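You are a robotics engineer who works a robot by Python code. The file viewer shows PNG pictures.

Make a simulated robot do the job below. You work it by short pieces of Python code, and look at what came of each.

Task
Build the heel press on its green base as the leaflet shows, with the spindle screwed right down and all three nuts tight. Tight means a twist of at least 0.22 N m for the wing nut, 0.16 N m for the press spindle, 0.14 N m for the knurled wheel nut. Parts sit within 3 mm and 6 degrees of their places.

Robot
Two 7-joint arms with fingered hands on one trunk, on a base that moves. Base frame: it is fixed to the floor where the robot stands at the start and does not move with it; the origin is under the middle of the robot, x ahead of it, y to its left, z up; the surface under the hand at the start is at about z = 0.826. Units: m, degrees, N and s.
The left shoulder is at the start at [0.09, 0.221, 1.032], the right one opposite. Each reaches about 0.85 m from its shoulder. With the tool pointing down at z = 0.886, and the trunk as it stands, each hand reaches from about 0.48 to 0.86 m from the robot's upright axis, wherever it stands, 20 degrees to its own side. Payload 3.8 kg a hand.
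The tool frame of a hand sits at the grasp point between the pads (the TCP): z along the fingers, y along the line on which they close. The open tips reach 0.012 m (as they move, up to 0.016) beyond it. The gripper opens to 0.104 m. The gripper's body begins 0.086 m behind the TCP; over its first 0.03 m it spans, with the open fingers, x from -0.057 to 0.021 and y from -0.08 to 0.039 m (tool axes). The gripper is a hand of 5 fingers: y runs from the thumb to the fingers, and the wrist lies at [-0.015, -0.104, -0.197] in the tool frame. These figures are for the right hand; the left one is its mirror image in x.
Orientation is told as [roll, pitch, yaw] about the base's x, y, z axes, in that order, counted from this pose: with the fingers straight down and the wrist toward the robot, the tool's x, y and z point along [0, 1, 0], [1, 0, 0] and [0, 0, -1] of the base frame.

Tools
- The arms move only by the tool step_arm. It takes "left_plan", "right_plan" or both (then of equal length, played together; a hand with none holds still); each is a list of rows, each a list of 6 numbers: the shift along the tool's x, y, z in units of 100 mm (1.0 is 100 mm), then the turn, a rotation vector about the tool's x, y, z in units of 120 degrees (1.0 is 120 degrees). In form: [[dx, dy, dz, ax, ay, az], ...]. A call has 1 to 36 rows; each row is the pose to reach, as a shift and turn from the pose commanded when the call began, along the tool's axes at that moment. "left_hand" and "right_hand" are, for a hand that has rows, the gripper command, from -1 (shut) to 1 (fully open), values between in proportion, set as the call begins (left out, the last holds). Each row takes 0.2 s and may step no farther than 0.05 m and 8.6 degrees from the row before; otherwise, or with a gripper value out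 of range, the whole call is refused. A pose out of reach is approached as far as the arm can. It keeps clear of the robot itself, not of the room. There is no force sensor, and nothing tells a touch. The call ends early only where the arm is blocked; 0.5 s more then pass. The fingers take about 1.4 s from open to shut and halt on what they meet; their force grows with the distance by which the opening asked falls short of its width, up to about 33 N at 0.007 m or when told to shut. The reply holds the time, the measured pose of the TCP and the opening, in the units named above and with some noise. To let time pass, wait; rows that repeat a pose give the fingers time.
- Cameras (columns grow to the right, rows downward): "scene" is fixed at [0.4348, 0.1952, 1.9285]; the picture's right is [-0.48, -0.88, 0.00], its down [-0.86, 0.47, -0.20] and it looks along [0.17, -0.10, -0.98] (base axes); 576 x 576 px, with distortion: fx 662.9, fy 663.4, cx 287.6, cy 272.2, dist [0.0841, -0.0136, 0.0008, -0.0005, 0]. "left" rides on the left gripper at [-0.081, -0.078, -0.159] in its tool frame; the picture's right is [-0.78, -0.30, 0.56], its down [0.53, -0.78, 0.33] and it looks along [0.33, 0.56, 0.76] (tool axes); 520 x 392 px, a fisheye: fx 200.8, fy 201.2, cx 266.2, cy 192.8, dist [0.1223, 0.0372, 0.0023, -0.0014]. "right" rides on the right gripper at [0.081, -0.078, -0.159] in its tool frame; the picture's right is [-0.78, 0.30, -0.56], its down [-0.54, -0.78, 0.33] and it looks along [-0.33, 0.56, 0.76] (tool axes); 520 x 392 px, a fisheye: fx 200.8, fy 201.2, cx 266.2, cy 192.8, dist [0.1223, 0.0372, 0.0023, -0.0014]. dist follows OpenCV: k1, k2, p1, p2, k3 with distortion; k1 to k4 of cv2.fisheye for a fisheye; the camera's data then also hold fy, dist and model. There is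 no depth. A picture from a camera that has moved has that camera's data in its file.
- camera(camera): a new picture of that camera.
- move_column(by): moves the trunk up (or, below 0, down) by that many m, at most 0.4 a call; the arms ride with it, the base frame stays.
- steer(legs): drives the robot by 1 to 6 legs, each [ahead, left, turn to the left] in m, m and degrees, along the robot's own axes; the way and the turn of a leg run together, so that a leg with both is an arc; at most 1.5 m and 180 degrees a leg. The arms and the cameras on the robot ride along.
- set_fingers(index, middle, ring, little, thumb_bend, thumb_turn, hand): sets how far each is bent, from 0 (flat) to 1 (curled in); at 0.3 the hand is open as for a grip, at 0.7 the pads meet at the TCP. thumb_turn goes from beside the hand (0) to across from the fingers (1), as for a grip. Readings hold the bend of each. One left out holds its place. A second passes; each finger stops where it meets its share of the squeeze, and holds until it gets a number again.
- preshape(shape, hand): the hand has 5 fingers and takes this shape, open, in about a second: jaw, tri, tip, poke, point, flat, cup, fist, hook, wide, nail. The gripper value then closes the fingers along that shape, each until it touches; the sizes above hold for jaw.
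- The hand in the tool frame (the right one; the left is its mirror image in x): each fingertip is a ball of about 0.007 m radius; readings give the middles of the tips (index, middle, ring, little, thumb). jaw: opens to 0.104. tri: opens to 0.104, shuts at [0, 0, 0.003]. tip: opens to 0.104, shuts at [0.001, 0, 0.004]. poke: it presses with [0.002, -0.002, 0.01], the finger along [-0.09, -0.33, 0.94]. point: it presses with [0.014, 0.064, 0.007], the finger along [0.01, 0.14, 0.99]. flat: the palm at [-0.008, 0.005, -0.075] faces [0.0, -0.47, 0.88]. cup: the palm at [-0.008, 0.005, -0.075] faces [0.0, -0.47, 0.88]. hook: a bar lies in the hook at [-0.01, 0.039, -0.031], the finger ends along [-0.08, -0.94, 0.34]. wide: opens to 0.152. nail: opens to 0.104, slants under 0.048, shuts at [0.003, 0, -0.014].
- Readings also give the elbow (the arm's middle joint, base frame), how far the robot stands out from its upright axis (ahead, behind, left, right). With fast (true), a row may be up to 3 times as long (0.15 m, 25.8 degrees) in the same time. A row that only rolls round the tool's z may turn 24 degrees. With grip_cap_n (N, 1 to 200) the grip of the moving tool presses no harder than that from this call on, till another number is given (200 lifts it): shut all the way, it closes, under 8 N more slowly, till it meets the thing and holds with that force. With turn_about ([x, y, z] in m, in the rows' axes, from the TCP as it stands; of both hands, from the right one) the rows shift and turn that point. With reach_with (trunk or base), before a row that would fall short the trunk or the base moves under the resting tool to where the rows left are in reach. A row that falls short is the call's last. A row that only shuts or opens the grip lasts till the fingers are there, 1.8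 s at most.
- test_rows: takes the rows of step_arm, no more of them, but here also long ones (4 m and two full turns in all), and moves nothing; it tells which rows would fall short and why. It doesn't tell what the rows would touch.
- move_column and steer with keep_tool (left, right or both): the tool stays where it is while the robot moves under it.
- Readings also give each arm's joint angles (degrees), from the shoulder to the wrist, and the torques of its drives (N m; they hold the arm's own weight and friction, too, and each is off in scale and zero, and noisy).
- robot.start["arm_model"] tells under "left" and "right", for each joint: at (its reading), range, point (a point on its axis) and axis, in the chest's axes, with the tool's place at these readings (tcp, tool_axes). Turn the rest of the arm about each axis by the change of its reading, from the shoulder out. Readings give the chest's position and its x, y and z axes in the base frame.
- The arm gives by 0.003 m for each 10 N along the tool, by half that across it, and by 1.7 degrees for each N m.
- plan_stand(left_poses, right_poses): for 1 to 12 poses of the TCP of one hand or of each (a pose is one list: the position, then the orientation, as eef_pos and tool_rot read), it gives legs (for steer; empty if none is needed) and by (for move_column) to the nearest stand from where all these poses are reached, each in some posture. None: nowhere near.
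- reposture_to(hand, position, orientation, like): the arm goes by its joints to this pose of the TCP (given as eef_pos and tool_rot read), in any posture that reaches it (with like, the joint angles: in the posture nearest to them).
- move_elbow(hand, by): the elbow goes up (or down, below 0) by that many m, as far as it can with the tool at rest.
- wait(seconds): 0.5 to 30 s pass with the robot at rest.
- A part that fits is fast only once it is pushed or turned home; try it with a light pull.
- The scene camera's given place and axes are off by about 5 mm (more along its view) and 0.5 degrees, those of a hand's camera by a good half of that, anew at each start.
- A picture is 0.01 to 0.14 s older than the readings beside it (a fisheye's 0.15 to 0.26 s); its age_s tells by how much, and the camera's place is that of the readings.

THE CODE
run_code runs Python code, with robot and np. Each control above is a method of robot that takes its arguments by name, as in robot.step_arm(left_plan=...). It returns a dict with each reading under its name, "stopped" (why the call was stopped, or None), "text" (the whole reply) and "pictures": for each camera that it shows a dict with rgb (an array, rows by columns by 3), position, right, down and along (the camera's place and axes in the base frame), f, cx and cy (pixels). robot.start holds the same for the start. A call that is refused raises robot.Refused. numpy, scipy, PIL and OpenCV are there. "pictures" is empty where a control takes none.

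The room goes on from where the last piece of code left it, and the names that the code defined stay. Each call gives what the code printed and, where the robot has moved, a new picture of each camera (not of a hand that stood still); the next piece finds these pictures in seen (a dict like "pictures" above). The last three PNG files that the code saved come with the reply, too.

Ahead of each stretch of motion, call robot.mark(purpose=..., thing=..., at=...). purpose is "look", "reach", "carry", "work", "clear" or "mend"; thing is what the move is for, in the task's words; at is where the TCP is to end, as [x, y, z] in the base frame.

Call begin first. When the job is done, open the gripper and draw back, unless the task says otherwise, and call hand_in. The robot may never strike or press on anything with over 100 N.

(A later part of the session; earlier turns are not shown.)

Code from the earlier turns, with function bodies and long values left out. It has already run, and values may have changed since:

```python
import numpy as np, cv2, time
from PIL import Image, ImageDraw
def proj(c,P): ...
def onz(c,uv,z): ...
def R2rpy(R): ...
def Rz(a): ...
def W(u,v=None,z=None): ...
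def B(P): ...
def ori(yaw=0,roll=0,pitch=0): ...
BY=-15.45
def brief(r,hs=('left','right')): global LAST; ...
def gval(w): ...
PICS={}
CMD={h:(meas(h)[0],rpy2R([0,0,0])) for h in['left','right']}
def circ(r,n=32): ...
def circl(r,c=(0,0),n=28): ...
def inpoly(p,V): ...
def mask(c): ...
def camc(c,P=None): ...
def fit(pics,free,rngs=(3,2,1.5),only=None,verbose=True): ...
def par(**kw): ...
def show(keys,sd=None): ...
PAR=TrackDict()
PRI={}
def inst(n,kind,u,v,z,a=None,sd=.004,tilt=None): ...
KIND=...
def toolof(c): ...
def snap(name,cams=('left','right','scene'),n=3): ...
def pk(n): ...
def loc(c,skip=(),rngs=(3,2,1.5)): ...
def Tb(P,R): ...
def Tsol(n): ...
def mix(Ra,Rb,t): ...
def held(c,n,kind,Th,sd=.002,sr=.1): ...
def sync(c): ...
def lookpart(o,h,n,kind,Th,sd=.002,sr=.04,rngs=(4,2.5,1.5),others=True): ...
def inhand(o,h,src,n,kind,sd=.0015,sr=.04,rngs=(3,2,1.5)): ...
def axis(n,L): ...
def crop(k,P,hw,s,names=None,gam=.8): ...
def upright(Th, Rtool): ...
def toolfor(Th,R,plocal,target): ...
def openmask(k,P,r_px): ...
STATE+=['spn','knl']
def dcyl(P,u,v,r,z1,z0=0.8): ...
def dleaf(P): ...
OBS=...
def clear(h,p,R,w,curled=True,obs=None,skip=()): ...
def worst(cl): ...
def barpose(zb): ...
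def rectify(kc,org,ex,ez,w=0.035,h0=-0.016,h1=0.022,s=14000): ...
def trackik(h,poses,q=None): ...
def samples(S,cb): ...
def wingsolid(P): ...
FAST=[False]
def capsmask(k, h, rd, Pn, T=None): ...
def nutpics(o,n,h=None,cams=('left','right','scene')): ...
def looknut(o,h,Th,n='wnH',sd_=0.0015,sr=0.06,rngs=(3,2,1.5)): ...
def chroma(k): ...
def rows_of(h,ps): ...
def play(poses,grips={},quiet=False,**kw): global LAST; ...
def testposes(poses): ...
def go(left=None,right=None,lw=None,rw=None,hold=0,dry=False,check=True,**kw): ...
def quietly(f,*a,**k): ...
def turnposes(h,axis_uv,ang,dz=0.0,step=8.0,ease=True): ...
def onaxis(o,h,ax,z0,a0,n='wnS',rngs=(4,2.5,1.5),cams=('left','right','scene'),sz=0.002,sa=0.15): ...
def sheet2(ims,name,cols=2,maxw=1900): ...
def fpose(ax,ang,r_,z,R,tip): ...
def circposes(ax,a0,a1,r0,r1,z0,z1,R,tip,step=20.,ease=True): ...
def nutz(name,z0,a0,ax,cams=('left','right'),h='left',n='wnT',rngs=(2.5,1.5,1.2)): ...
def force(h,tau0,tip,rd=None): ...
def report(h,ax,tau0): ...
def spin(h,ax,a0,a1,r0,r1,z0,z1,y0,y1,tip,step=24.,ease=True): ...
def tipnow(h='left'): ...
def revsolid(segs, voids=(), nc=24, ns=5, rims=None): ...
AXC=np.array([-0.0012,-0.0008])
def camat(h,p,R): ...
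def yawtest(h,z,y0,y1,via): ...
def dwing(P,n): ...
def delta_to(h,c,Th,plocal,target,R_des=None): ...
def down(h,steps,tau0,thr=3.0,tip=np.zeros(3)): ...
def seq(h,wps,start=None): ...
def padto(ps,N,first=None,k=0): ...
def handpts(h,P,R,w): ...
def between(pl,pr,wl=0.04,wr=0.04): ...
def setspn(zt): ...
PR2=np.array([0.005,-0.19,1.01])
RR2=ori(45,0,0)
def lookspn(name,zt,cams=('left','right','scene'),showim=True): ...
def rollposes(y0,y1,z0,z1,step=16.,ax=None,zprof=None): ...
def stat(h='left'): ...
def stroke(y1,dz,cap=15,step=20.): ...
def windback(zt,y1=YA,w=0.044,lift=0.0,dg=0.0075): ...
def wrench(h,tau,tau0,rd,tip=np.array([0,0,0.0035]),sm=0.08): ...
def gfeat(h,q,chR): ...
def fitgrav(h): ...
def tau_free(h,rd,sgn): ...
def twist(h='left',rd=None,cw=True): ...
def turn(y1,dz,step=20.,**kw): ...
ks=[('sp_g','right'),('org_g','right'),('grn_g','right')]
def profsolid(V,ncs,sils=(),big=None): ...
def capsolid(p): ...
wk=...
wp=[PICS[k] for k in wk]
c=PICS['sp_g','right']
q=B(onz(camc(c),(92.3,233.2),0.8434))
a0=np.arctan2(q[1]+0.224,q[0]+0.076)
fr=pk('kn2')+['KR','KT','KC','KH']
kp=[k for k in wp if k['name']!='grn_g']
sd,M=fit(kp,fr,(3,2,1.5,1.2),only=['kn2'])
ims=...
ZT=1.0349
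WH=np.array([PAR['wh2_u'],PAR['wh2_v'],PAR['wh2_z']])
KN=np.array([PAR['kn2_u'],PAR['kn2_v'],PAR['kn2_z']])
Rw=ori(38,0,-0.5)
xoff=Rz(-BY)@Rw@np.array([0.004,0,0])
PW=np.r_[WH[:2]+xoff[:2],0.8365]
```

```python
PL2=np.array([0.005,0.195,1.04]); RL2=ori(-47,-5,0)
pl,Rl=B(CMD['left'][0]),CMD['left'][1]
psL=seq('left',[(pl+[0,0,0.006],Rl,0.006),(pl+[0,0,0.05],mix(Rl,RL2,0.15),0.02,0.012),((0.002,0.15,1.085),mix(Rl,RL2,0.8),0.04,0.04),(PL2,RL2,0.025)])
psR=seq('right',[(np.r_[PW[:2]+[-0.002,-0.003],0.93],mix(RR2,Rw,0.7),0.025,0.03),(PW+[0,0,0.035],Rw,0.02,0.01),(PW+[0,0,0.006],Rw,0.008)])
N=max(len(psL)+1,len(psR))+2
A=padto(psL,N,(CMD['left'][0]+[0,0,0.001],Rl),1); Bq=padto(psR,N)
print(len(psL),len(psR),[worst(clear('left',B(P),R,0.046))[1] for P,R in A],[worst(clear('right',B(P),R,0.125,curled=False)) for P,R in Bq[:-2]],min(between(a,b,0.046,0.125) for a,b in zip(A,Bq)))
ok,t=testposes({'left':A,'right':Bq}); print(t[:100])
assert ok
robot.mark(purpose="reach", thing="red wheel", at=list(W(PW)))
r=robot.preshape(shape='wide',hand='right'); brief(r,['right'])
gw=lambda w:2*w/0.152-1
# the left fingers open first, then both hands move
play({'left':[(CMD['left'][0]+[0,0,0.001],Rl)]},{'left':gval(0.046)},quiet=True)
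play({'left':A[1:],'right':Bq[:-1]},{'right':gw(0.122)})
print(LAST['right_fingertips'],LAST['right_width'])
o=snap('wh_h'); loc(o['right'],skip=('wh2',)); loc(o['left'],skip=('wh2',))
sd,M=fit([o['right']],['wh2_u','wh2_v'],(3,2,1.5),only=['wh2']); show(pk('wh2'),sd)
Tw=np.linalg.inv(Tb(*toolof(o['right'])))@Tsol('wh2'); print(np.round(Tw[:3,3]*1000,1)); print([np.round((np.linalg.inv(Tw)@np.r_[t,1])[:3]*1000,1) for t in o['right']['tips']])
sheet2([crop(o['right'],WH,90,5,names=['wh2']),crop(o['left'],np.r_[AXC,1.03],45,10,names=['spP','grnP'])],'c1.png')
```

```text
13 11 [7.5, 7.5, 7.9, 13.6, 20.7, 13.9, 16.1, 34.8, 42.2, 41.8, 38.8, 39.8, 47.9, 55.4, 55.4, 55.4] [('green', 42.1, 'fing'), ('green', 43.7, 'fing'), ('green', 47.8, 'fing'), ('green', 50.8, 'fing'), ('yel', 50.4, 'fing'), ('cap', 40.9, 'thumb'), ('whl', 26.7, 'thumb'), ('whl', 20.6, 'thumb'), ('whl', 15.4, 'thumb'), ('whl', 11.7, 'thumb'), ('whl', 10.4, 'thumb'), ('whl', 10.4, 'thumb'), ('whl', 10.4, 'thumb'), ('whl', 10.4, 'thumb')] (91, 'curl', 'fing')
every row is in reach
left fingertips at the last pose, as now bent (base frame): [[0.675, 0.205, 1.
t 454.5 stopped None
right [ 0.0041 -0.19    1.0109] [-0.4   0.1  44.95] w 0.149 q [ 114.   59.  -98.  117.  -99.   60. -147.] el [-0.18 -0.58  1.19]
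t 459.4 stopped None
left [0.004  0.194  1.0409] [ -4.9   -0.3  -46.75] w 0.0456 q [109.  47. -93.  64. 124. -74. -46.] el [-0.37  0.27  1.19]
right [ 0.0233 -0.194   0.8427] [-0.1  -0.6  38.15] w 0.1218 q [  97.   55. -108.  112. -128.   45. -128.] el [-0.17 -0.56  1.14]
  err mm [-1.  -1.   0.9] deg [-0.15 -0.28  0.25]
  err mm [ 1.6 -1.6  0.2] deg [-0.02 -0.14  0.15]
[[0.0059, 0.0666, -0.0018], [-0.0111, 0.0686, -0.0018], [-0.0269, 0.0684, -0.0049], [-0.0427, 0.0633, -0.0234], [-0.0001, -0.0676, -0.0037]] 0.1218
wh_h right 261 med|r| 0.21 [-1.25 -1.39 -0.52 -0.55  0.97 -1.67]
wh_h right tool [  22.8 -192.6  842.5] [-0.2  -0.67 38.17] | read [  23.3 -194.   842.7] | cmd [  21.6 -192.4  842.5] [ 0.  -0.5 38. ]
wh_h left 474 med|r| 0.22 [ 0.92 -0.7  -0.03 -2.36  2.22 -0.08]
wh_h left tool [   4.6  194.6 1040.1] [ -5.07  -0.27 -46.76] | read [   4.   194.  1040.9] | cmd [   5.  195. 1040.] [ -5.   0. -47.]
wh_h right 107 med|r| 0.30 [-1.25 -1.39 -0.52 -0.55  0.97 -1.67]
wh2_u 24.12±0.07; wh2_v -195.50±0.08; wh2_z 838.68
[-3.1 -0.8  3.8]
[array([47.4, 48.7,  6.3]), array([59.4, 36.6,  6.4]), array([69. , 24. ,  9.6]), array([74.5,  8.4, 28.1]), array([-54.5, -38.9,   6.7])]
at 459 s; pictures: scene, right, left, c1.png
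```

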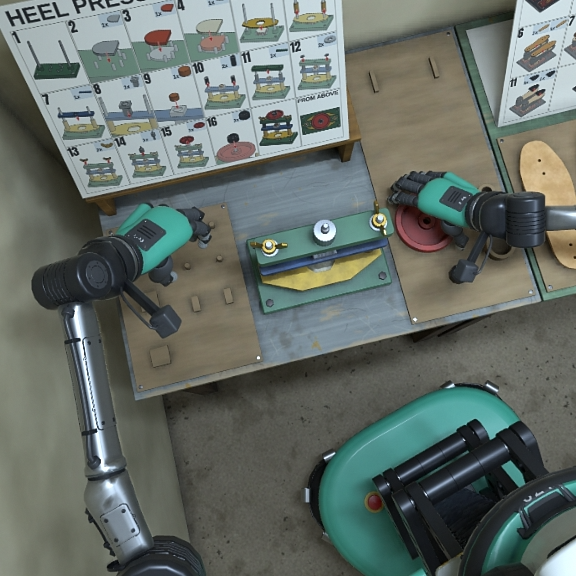

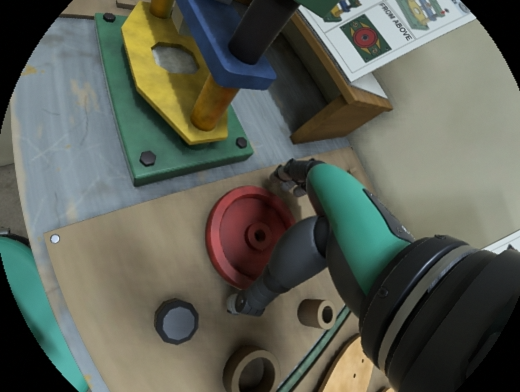

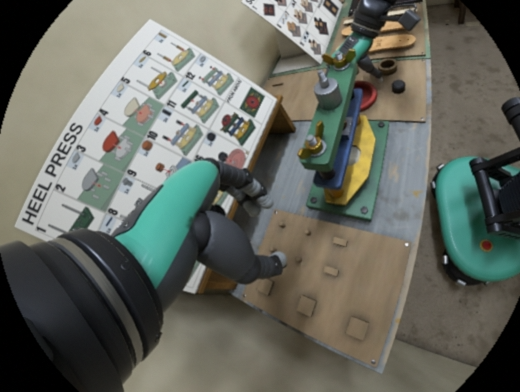

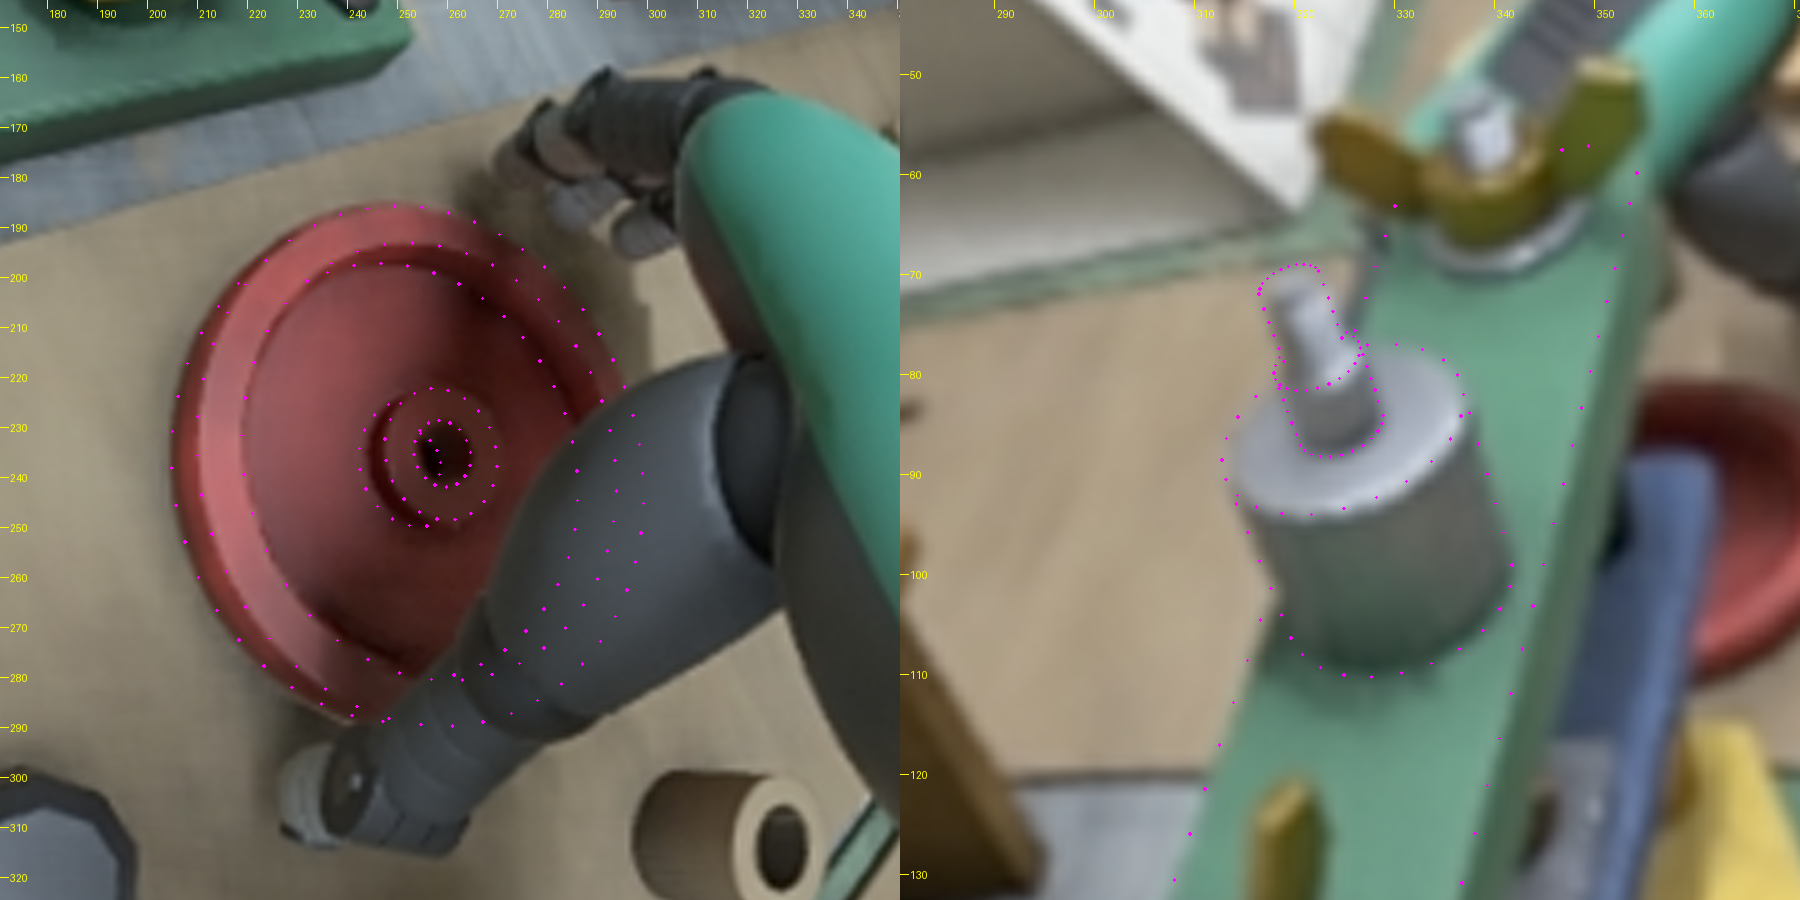

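```python
pg=B(CMD['right'][0])+[-0.0006,-0.0004,0]; pg[2]=0.8367
go(right=[(pg,Rw,0.004)],quiet=True)
play({'right':[CMD['right']]*4},{'right':gw(0.088)},grip_cap_n=18)
print(LAST['right_fingertips'],LAST['right_joint torques'])
o=snap('wh_g')
Th=inhand(o,'right','wh2','whH','wheel2'); a_,b_=axis('whH',PAR['VH']); print([np.round((np.linalg.inv(Th)@np.r_[t,1])[:3]*1000,1) for t in o['right']['tips']])
sheet2([crop(o['right'],WH,90,5,names=['whH'])],'c1.png')
```

```text
t 461.7 stopped None
right [ 0.0226 -0.1934  0.8389] [ 0.1  -0.8  38.05] w 0.1009 q [  97.   55. -108.  112. -129.   45. -128.] el [-0.17 -0.56  1.14]
  err mm [ 1.6 -0.6  2.2] deg [ 0.26 -0.17  0.05]
[[0.0057, 0.0559, 0.0031], [-0.0116, 0.0569, 0.0036], [-0.0267, 0.0504, 0.0002], [-0.0427, 0.0503, -0.0161], [-0.0006, -0.0606, 0.001]] [12.93, 0.52, 5.06, -0.01, -0.06, 0.06, -0.19]
wh_g right tool [  22.9 -192.4  838.5] [-0.1  -0.75 38.22] | read [  22.6 -193.4  838.9] | cmd [  21.  -192.8  836.7] [ 0.  -0.5 38. ]
wh_g left 54 med|r| 0.29 [ 0.74 -1.2  -0.2  -3.22  1.59  0.14]
wh_g right 109 med|r| 0.40 [-0.5  -1.27 -0.59  0.9   1.24  1.66]
wh_g scene 73 med|r| 0.16 [0 0 0 0 0 0]
whH_u 23.32±0.11; whH_v -195.87±0.07; whH_z 838.95±0.22; whH_tx 0.20±0.28; whH_ty 0.55±0.29; whH_a -0.02±2.29
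top [  23.32 -195.87  838.95] bottom [  23.19 -195.82  824.82] tilt(u,v of top) [ 0.55 -0.2 ]
[array([40. , 42.6, -2.6]), array([51.5, 29.6, -2.9]), array([55.6, 13.7,  0.5]), array([65.1,  1.1, 17. ]), array([-47.7, -34.5,  -2.6])]
at 462 s; pictures: scene, right, c1.png
```

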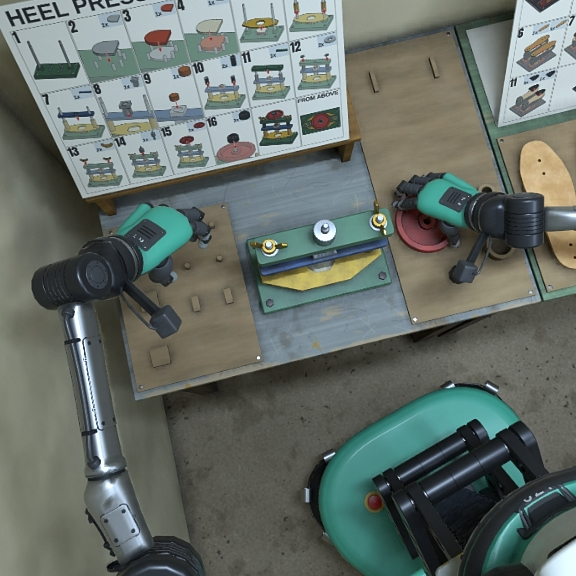

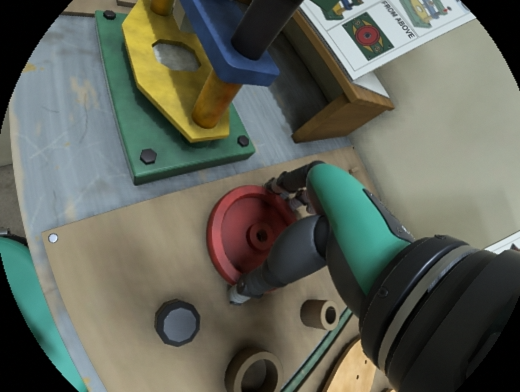

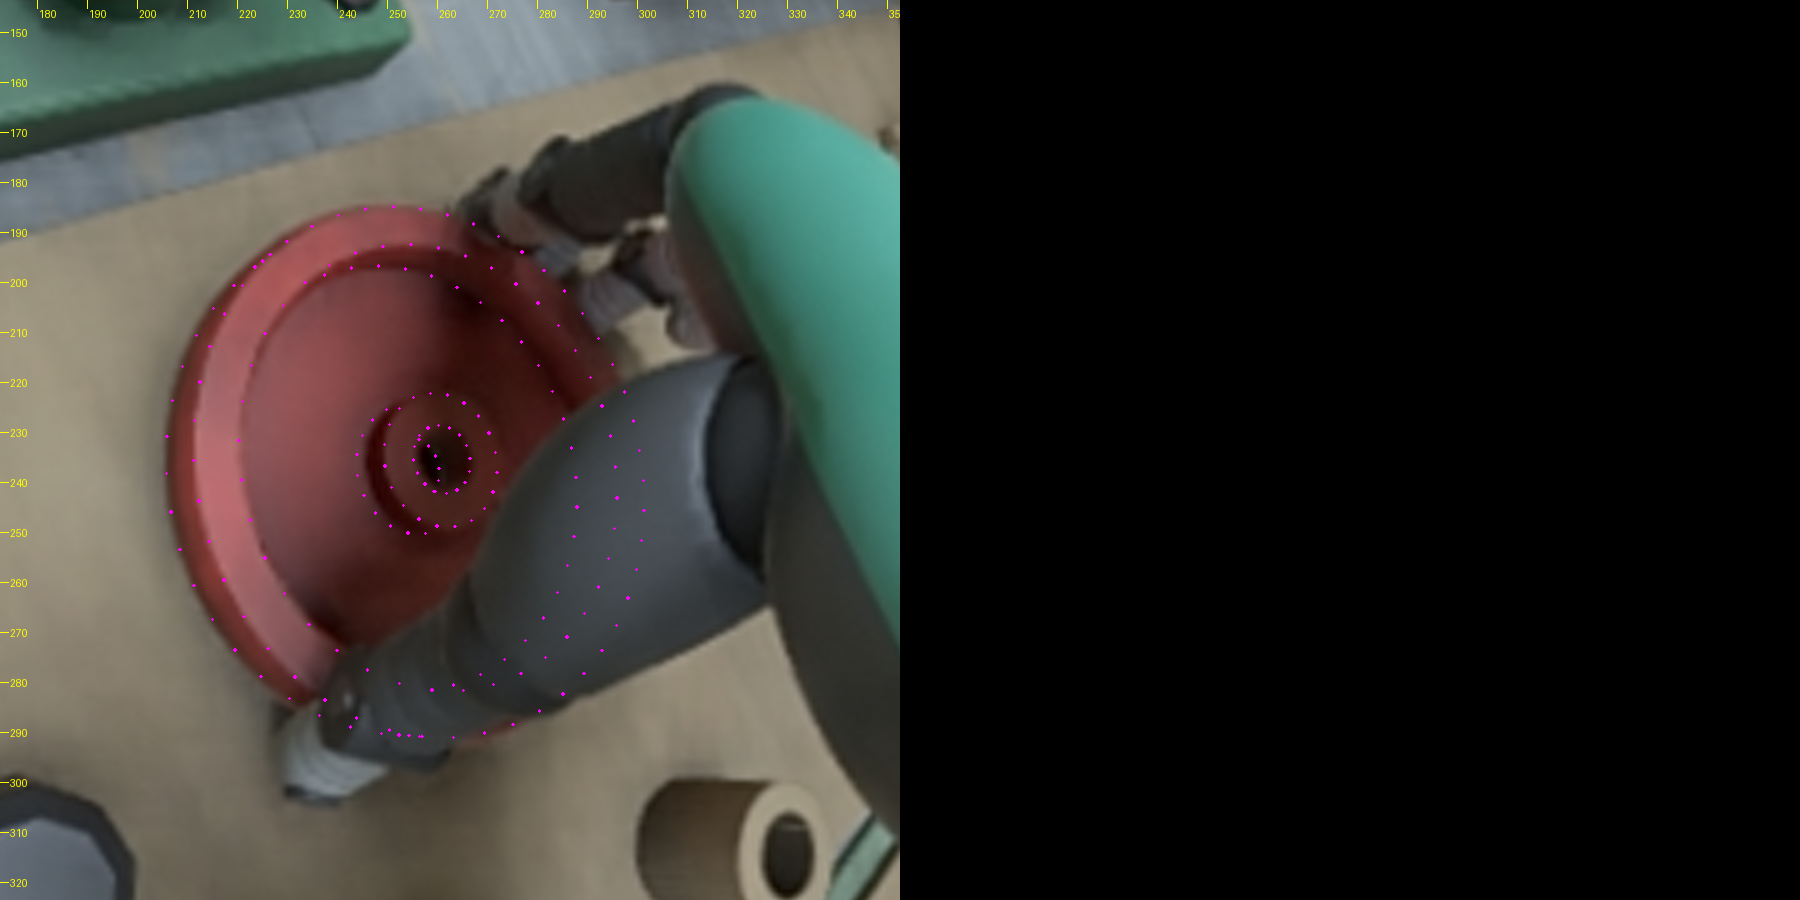

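```python
robot.mark(purpose="carry", thing="red wheel", at=list(W(np.r_[AXC,1.049])))
p0=B(CMD['right'][0])
go(right=[(p0+[0,0,0.010],Rw,0.005),(p0+[0,-0.001,0.03],Rw,0.01)],hold=1)
print(LAST['right_fingertips'],LAST['right_joint torques'])
STATE[:]=[x for x in STATE if x!='wh2']
o=snap('wh_l'); quietly(loc,o['right']); quietly(loc,o['left'])
Th1=lookpart(o,'right','whH','wheel2',Th); a_,b_=axis('whH',PAR['VH']); print([np.round((np.linalg.inv(Th1)@np.r_[t,1])[:3]*1000,1) for t in o['right']['tips']])
sheet2([crop(o['right'],a_,90,5,names=['whH'])],'c1.png')
```

```text
t 463.3 stopped None
right [ 0.0222 -0.193   0.8672] [-0.1  -0.8  38.15] w 0.1005 q [ 100.   56. -106.  114. -124.   48. -130.] el [-0.17 -0.57  1.15]
  err mm [1.2 0.8 0.5] deg [ 0.11 -0.3   0.15]
[[0.0073, 0.0555, 0.0048], [-0.0116, 0.0569, 0.0036], [-0.0281, 0.0515, 0.0017], [-0.0427, 0.0503, -0.0161], [-0.0006, -0.06, 0.0006]] [15.34, 0.34, 8.11, -0.2, -0.44, -0.7, -0.09]
wh_l right tool [  22.3 -193.3  867.1] [-0.19 -0.67 38.18] | read [  22.2 -193.   867.2] | cmd [  21.  -193.8  866.7] [ 0.  -0.5 38. ]
wh_l left 61 med|r| 0.24 [ 0.83 -1.19 -0.52 -3.44  1.29 -0.47]
wh_l right 107 med|r| 0.34 [ 0.13 -1.62 -0.56  1.02  0.19 -0.57]
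wh_l scene 70 med|r| 0.17 [0 0 0 0 0 0]
whH_u 23.21±0.10; whH_v -196.52±0.07; whH_z 865.33±0.21; whH_tx -4.84±0.33; whH_ty -4.51±0.34; whH_a 0.08±2.29
top [  23.21 -196.52  865.33] bottom [  24.18 -197.69  851.29] tilt(u,v of top) [-3.95  4.74]
[array([38.1, 43.4, -1.4]), array([50.9, 29.4, -2.2]), array([56.9, 13. , -2.1]), array([66. , -0.7, 14.1]), array([-47.6, -34.4,   0.9])]
at 463 s; pictures: scene, right, c1.png
```

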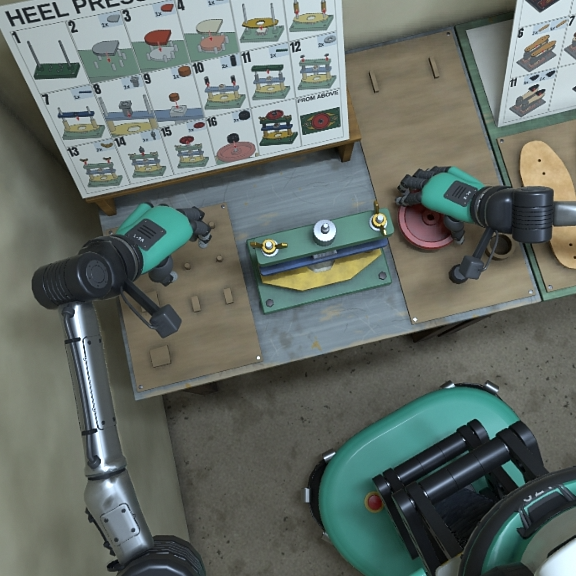

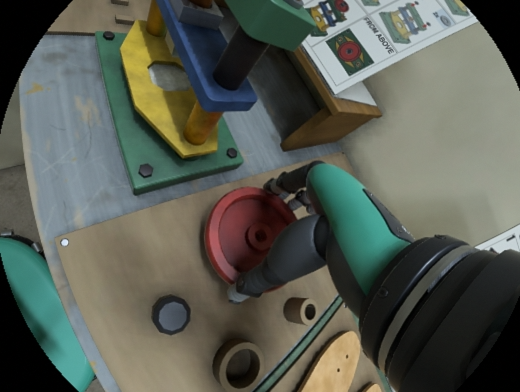

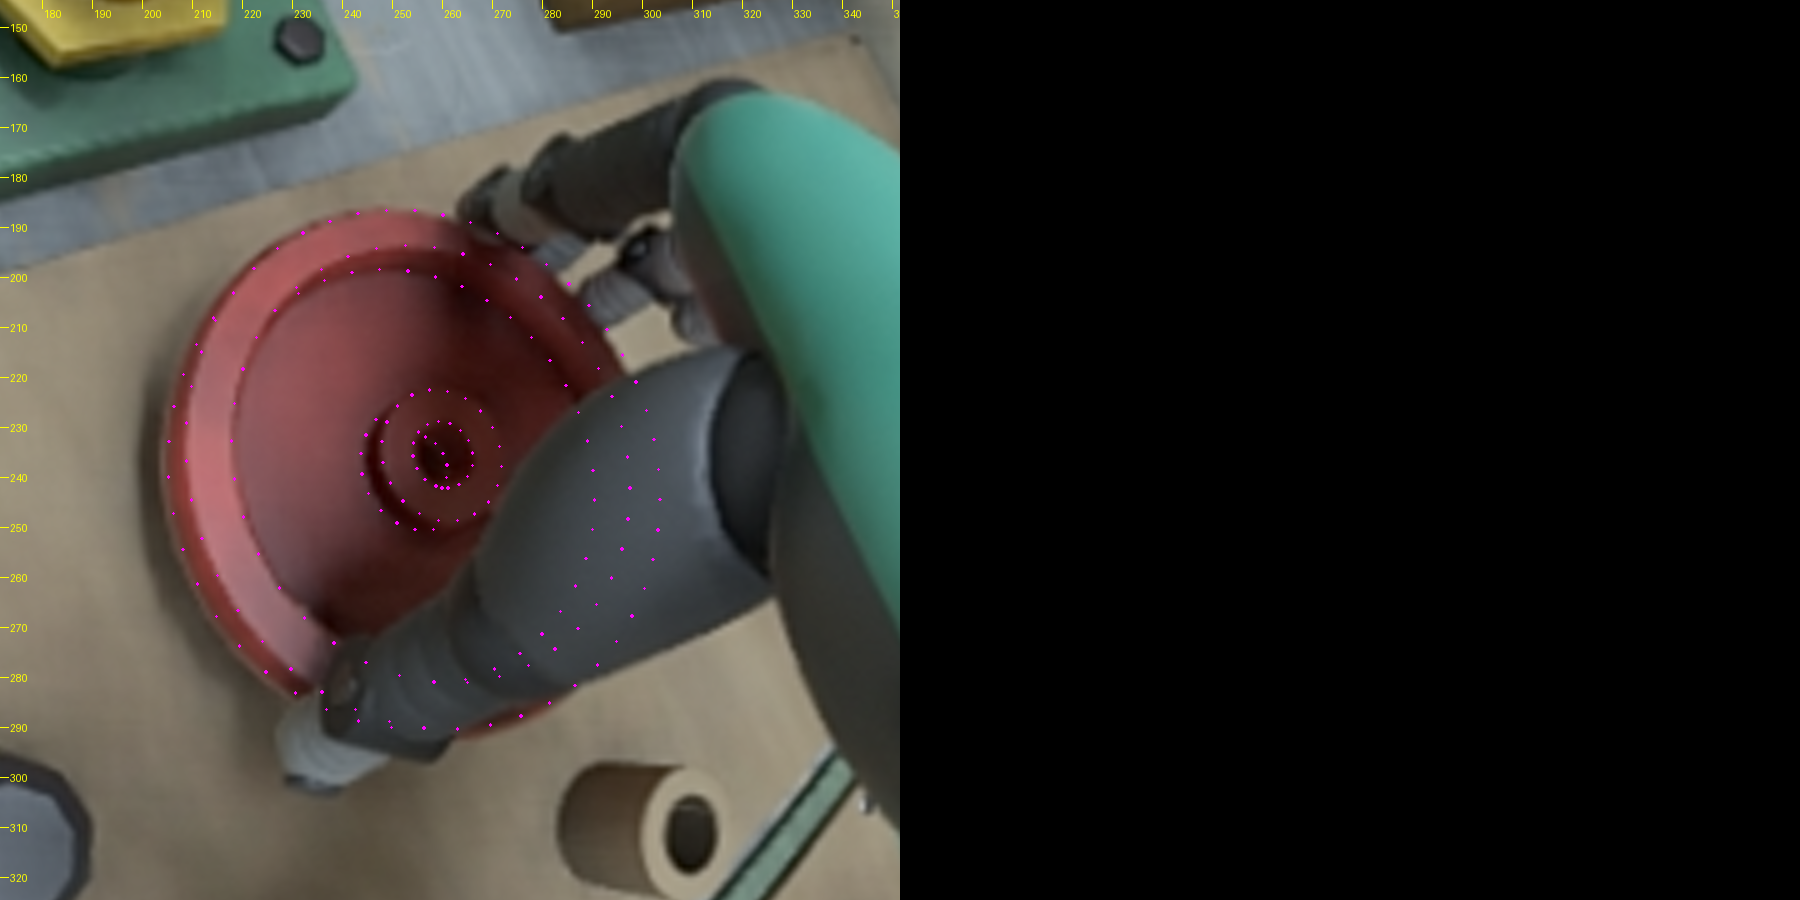

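```python
im0=o['right']['rgb'].astype(float); o_prev=o
r=robot.wait(seconds=1.5); brief(r,['right']); print(LAST['right_fingertips'],LAST['right_joint torques'])
o=snap('wh_l2'); quietly(loc,o['right']); quietly(loc,o['left'])
Th2=lookpart(o,'right','whH','wheel2',Th1); a_,b_=axis('whH',PAR['VH']); print([np.round((np.linalg.inv(Th2)@np.r_[t,1])[:3]*1000,1) for t in o['right']['tips']])
d=np.abs(o['right']['rgb'].astype(float)-im0).mean(2)[150:330,170:350]
dd=Image.fromarray(np.clip(d*10,0,255).astype(np.uint8)).resize((900,900)).convert('RGB')
sheet2([crop(o['right'],a_,90,5,names=[]),dd,crop(o['scene'],a_,45,10,names=['whH']),crop(o['left'],a_,30,15,names=['whH'])],'c1.png')
```

```text
t 464.8 stopped None
right [ 0.022 -0.193  0.867] [-0.1  -0.8  38.15] w 0.0998 q [ 100.   56. -106.  114. -124.   48. -130.] el [-0.17 -0.57  1.15]
[[0.0054, 0.0557, 0.0043], [-0.0116, 0.0569, 0.0036], [-0.0271, 0.0522, 0.0009], [-0.0427, 0.0503, -0.0161], [0.0006, -0.0578, 0.002]] [15.53, 0.56, 8.22, 0.06, -0.49, -0.66, -0.09]
wh_l2 right tool [  22.5 -193.5  866.7] [-0.15 -0.62 38.15] | read [  22. -193.  867.] | cmd [  21.  -193.8  866.7] [ 0.  -0.5 38. ]
wh_l2 left 58 med|r| 0.32 [ 0.84 -1.23 -0.39 -3.45  1.36 -0.38]
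wh_l2 right 108 med|r| 0.33 [ 0.27 -1.58 -0.18  0.54 -0.22 -0.38]
wh_l2 scene 69 med|r| 0.15 [0 0 0 0 0 0]
whH_u 23.95±0.11; whH_v -196.37±0.08; whH_z 863.95±0.23; whH_tx -0.38±0.38; whH_ty -0.75±0.38; whH_a 0.03±2.27
top [  23.95 -196.37  863.95] bottom [  25.1  -197.64  849.93] tilt(u,v of top) [-4.64  5.12]
[array([39. , 41.7, -0.4]), array([50.4, 29.1, -1.7]), array([56.4, 13.8, -0.9]), array([65.7, -1.2, 14.2]), array([-47.2, -32.4,   1. ])]
at 465 s; pictures: scene, c1.png
```

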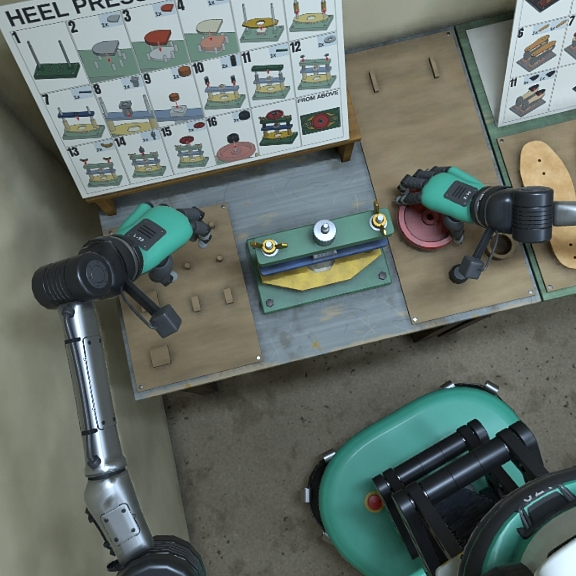

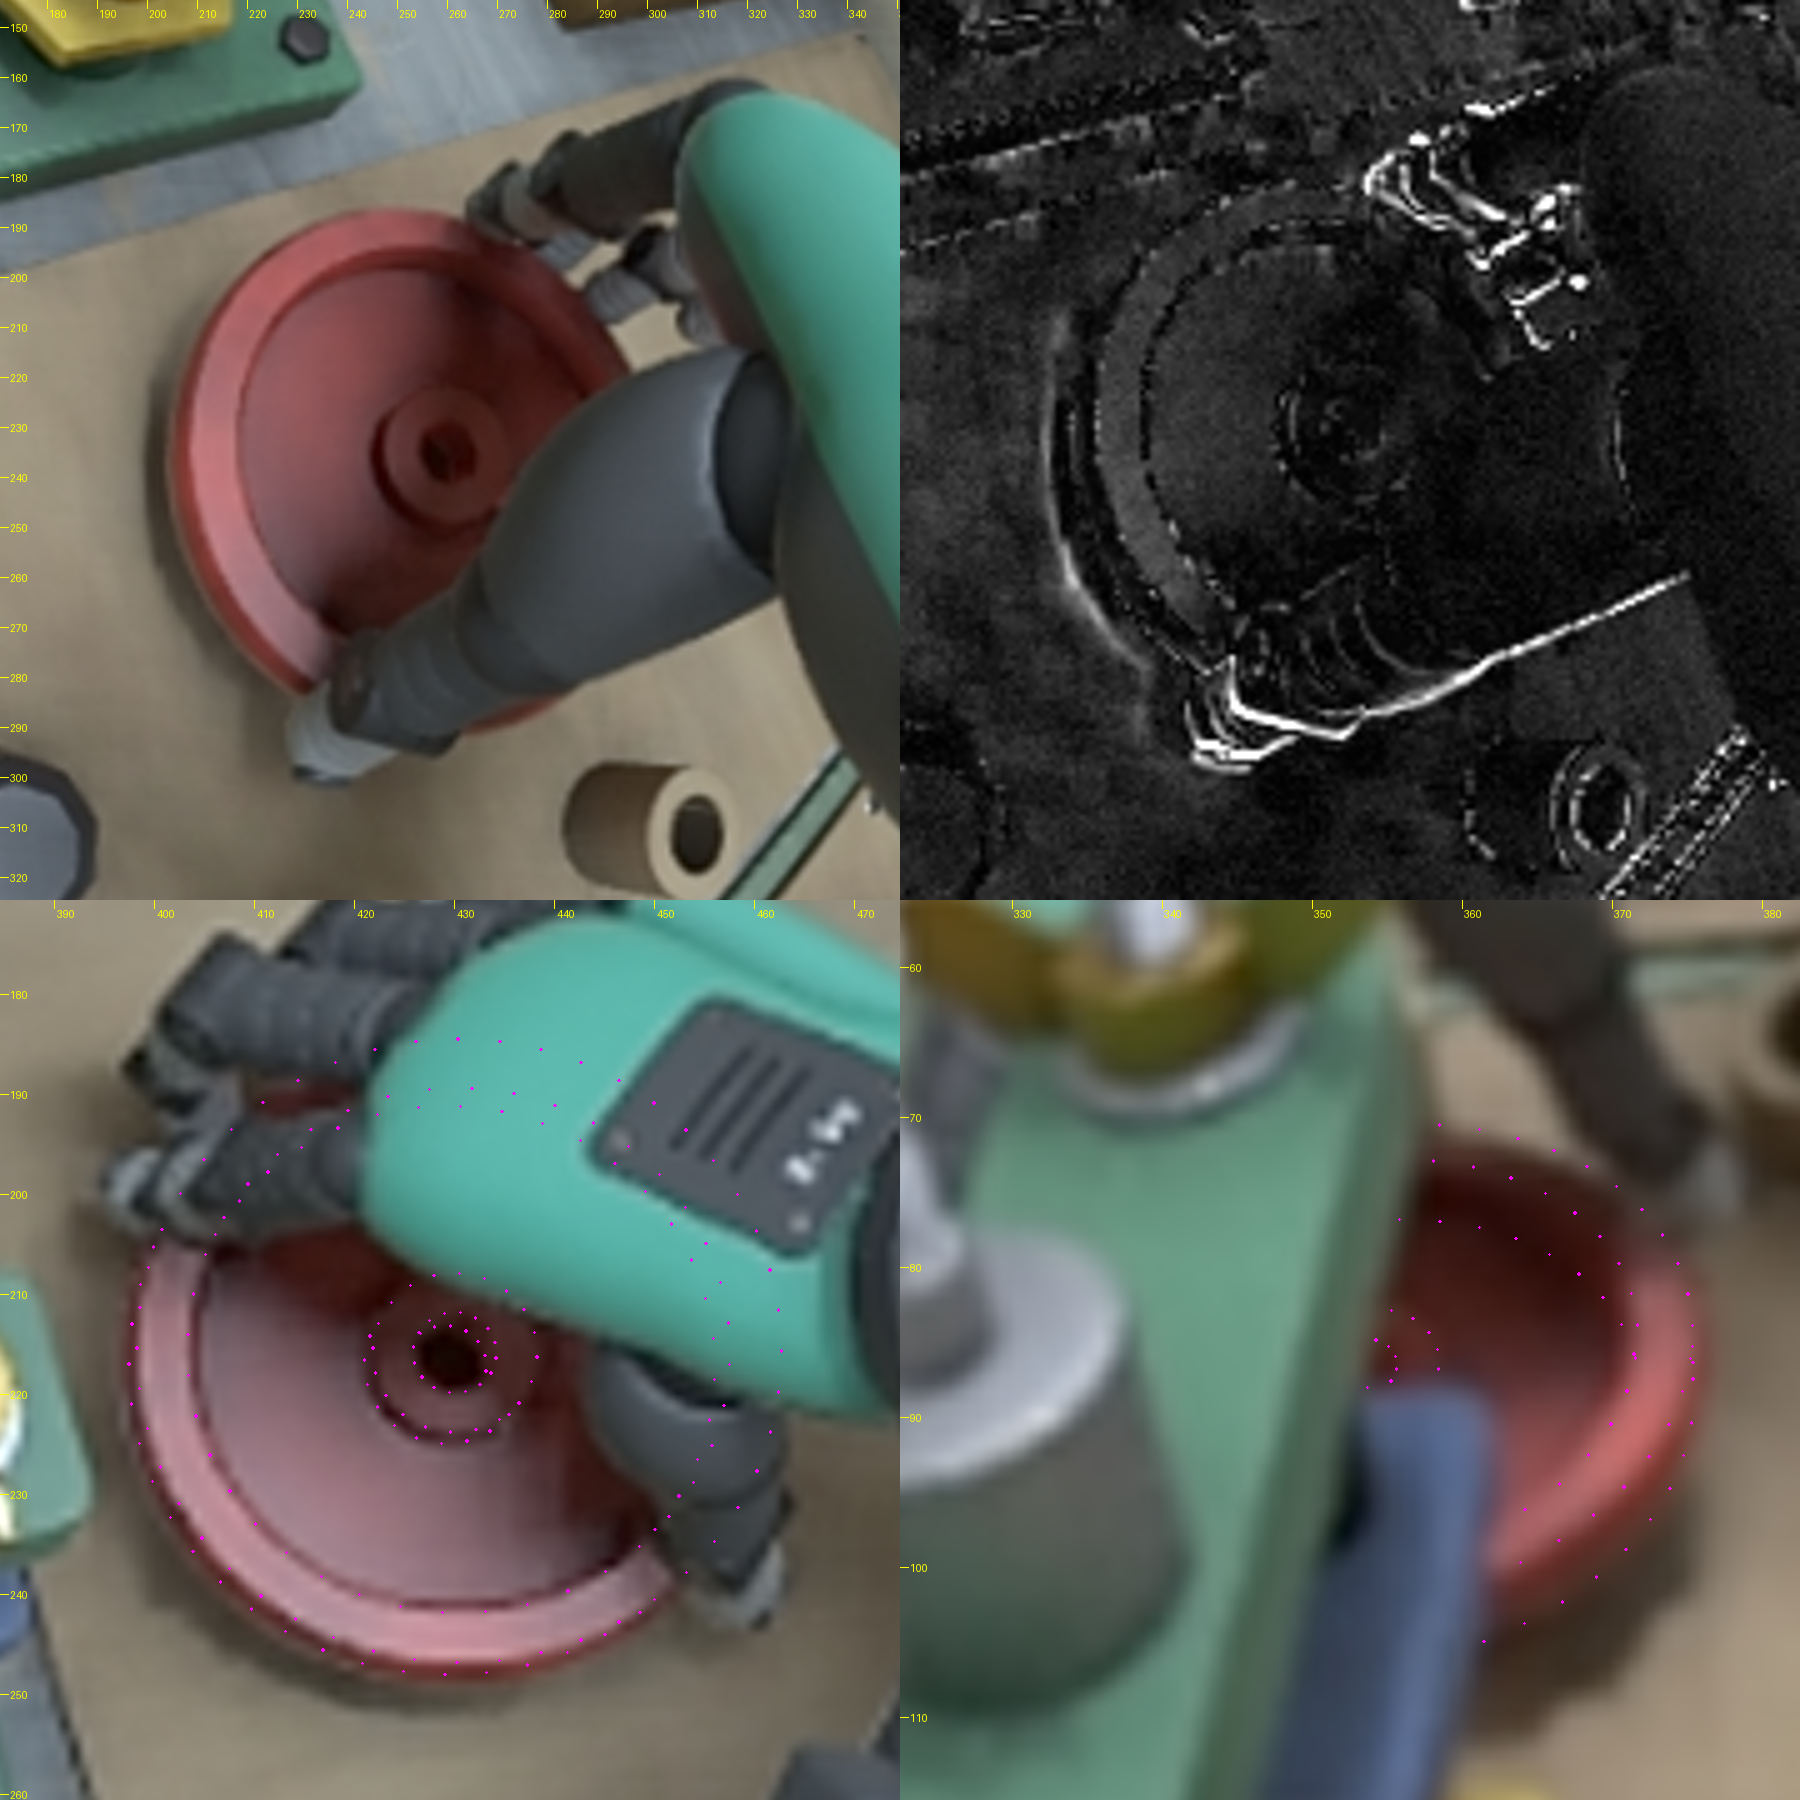

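```python
Th=Th2.copy(); Th[:3,3]=0.5*(Th1[:3,3]+Th2[:3,3]); Th[:3,:3]=mix(Th1[:3,:3],Th2[:3,:3],0.5)
VHh=PAR['VH']; AXS=np.array([-0.0011,-0.0006]); STUD=ZT+PAR['S2H']
Ri=upright(Th,ori(38,0,-0.5)); ph=toolfor(Th,Ri,[0,0,-VHh],np.r_[AXS,STUD+0.006]); print(ph,R2rpy(Ri))
p0=B(CMD['right'][0])
R1=[(p0+[-0.002,0,0.04],mix(Rw,Ri,0.3),0.014,0.01),((0.012,-0.185,1.06),Ri,0.026,0.04),((0.003,-0.10,1.098),Ri,0.026,0.04),(ph+[0,-0.005,0.016],Ri,0.024,0.01),(ph,Ri,0.008)]
ps=go(right=R1,dry=True)
u=circ(0.052,24); rim=np.c_[u,np.full(24,-VHh),np.ones(24)]
for P,R in ps['right']:
    Q=(Tb(P,R)@Th@np.vstack([rim,[0,0,-VHh,1]]).T).T[:,:3]; print(np.round(B(P),3),min((round(float(f(Q).min())*1000,1),k) for k,f in OBS.items() if k!='whl'),worst(clear('right',B(P),R,0.10,curled=False,skip=('whl',))))
```

```text
[-0.0021  0.0022  1.0803] [ 6.3741 -0.3151 22.5046]
19 rows; every row is in reach
[ 0.02  -0.194  0.88 ] (38.1, 'cap') ('cap', 39.7, 'thumb')
[ 0.02  -0.194  0.894] (43.6, 'tube') ('yel', 48.4, 'fing')
[ 0.019 -0.194  0.907] (48.8, 'yel') ('blue', 54.8, 'fing')
[ 0.018 -0.192  0.93 ] (46.2, 'blue') ('green', 53.2, 'fing')
[ 0.017 -0.191  0.955] (41.6, 'blue') ('green', 51.5, 'fing')
[ 0.016 -0.19   0.98 ] (45.9, 'blue') ('green', 52.3, 'fing')
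[ 0.015 -0.188  1.005] (38.4, 'green') ('green', 49.9, 'fing')
[ 0.013 -0.186  1.03 ] (36.9, 'green') ('green', 51.8, 'fing')
[ 0.012 -0.177  1.053] (41.2, 'green') ('wnR', 56.0, 'fing')
[ 0.009 -0.159  1.071] (35.1, 'postR') ('wnR', 49.8, 'fing')
[ 0.007 -0.137  1.082] (34.1, 'wnR') ('wnR', 47.3, 'fing')
[ 0.005 -0.113  1.09 ] (42.8, 'wnR') ('wnR', 53.2, 'fing')
[ 0.003 -0.09   1.095] (40.1, 'spn') ('spn', 60.5, 'fing')
[ 0.001 -0.066  1.097] (25.3, 'spn') ('spn', 49.3, 'fing')
[ 0.    -0.043  1.097] (22.4, 'spn') ('spn', 44.2, 'fing')
[-0.001 -0.02   1.097] (27.5, 'spn') ('spn', 47.9, 'fing')
[-0.002 -0.004  1.094] (19.4, 'spn') ('spn', 53.0, 'fing')
[-0.002 -0.     1.088] (13.0, 'spn') ('spn', 51.3, 'thumb')
[-0.002  0.002  1.08 ] (5.6, 'spn') ('spn', 47.2, 'thumb')
at 465 s; pictures: scene
```

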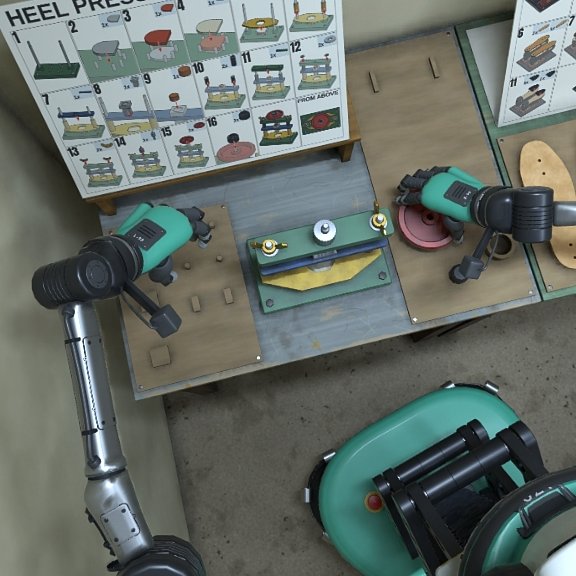

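```python
go(right=R1,hold=2); print(LAST['right_fingertips'])
tauW=np.array(LAST['right_joint torques'])
o=snap('wh_top'); 
def lookwheel(o,Th):
    c=o['right']; held(c,'whH','wheel2',Th)
    for k in o.values(): k['sol']=[x for x in k['sol'] if x!='whH']+['whH']
    quietly(loc,o['right'],skip=('whH',)); quietly(loc,o['left'],skip=('whH',))
    o['scene']['mask']=mask(o['scene']); openmask(o['scene'],Tsol('whH')[:3,3],45)
    Th=lookpart(o,'right','whH','wheel2',Th,sd=0.003,sr=0.06,rngs=(4,2.5,1.5,1.2)); a_,b_=axis('whH',VHh)
    print([np.round((np.linalg.inv(Th)@np.r_[t,1])[:3]*1000,1) for t in c['tips']])
    sheet2([crop(o['right'],a_,75,6,names=['whH']),crop(o['left'],a_,56,8,names=['whH','spP']),crop(o['scene'],a_,56,8,names=['whH'])],'c1.png')
    return Th,a_,b_
Th,a_,b_=lookwheel(o,Th)
```

```text
t 469.4 stopped None
right [-0.0009  0.002   1.0794] [ 6.1  -0.2  38.05] w 0.0883 q [ 118.   23.  -93.   90.  -96.   64. -128.] el [-0.13 -0.41  1.24]
  err mm [ 1.2 -0.3 -0.9] deg [-0.29 -0.08  0.09]
[[0.0054, 0.0511, 0.0043], [-0.0107, 0.0497, 0.0038], [-0.028, 0.0524, -0.0003], [-0.0427, 0.0527, -0.0164], [0.0005, -0.0517, 0.0034]]
wh_top right tool [  -0.6    2.3 1079.7] [ 6.2  -0.23 38.15] | read [  -0.9    2.  1079.4] | cmd [  -2.1    2.2 1080.3] [ 6.37 -0.32 37.95]
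wh_top left 70 med|r| 0.54 [ 0.91 -0.85 -0.27 -1.71  1.25 -0.02]
wh_top right 43 med|r| 0.56 [ 2.32 -0.42 -1.93  0.12 -0.24 -1.75]
wh_top scene 84 med|r| 0.51 [0 0 0 0 0 0]
whH_u 0.24±0.10; whH_v -0.10±0.14; whH_z 1077.04±0.16; whH_tx 0.58±0.23; whH_ty 1.17±0.28; whH_a -0.01±3.44
top [   0.24   -0.1  1077.04] bottom [  -0.03   -0.01 1062.91] tilt(u,v of top) [ 1.12 -0.39]
[array([35.8, 38.6, -0.4]), array([44.6, 25.1, -1.4]), array([57.6, 12.9,  1.2]), array([67.6,  0.3, 15.9]), array([-42. , -28.8,  -1.5])]
at 469 s; pictures: scene, right, c1.png
```

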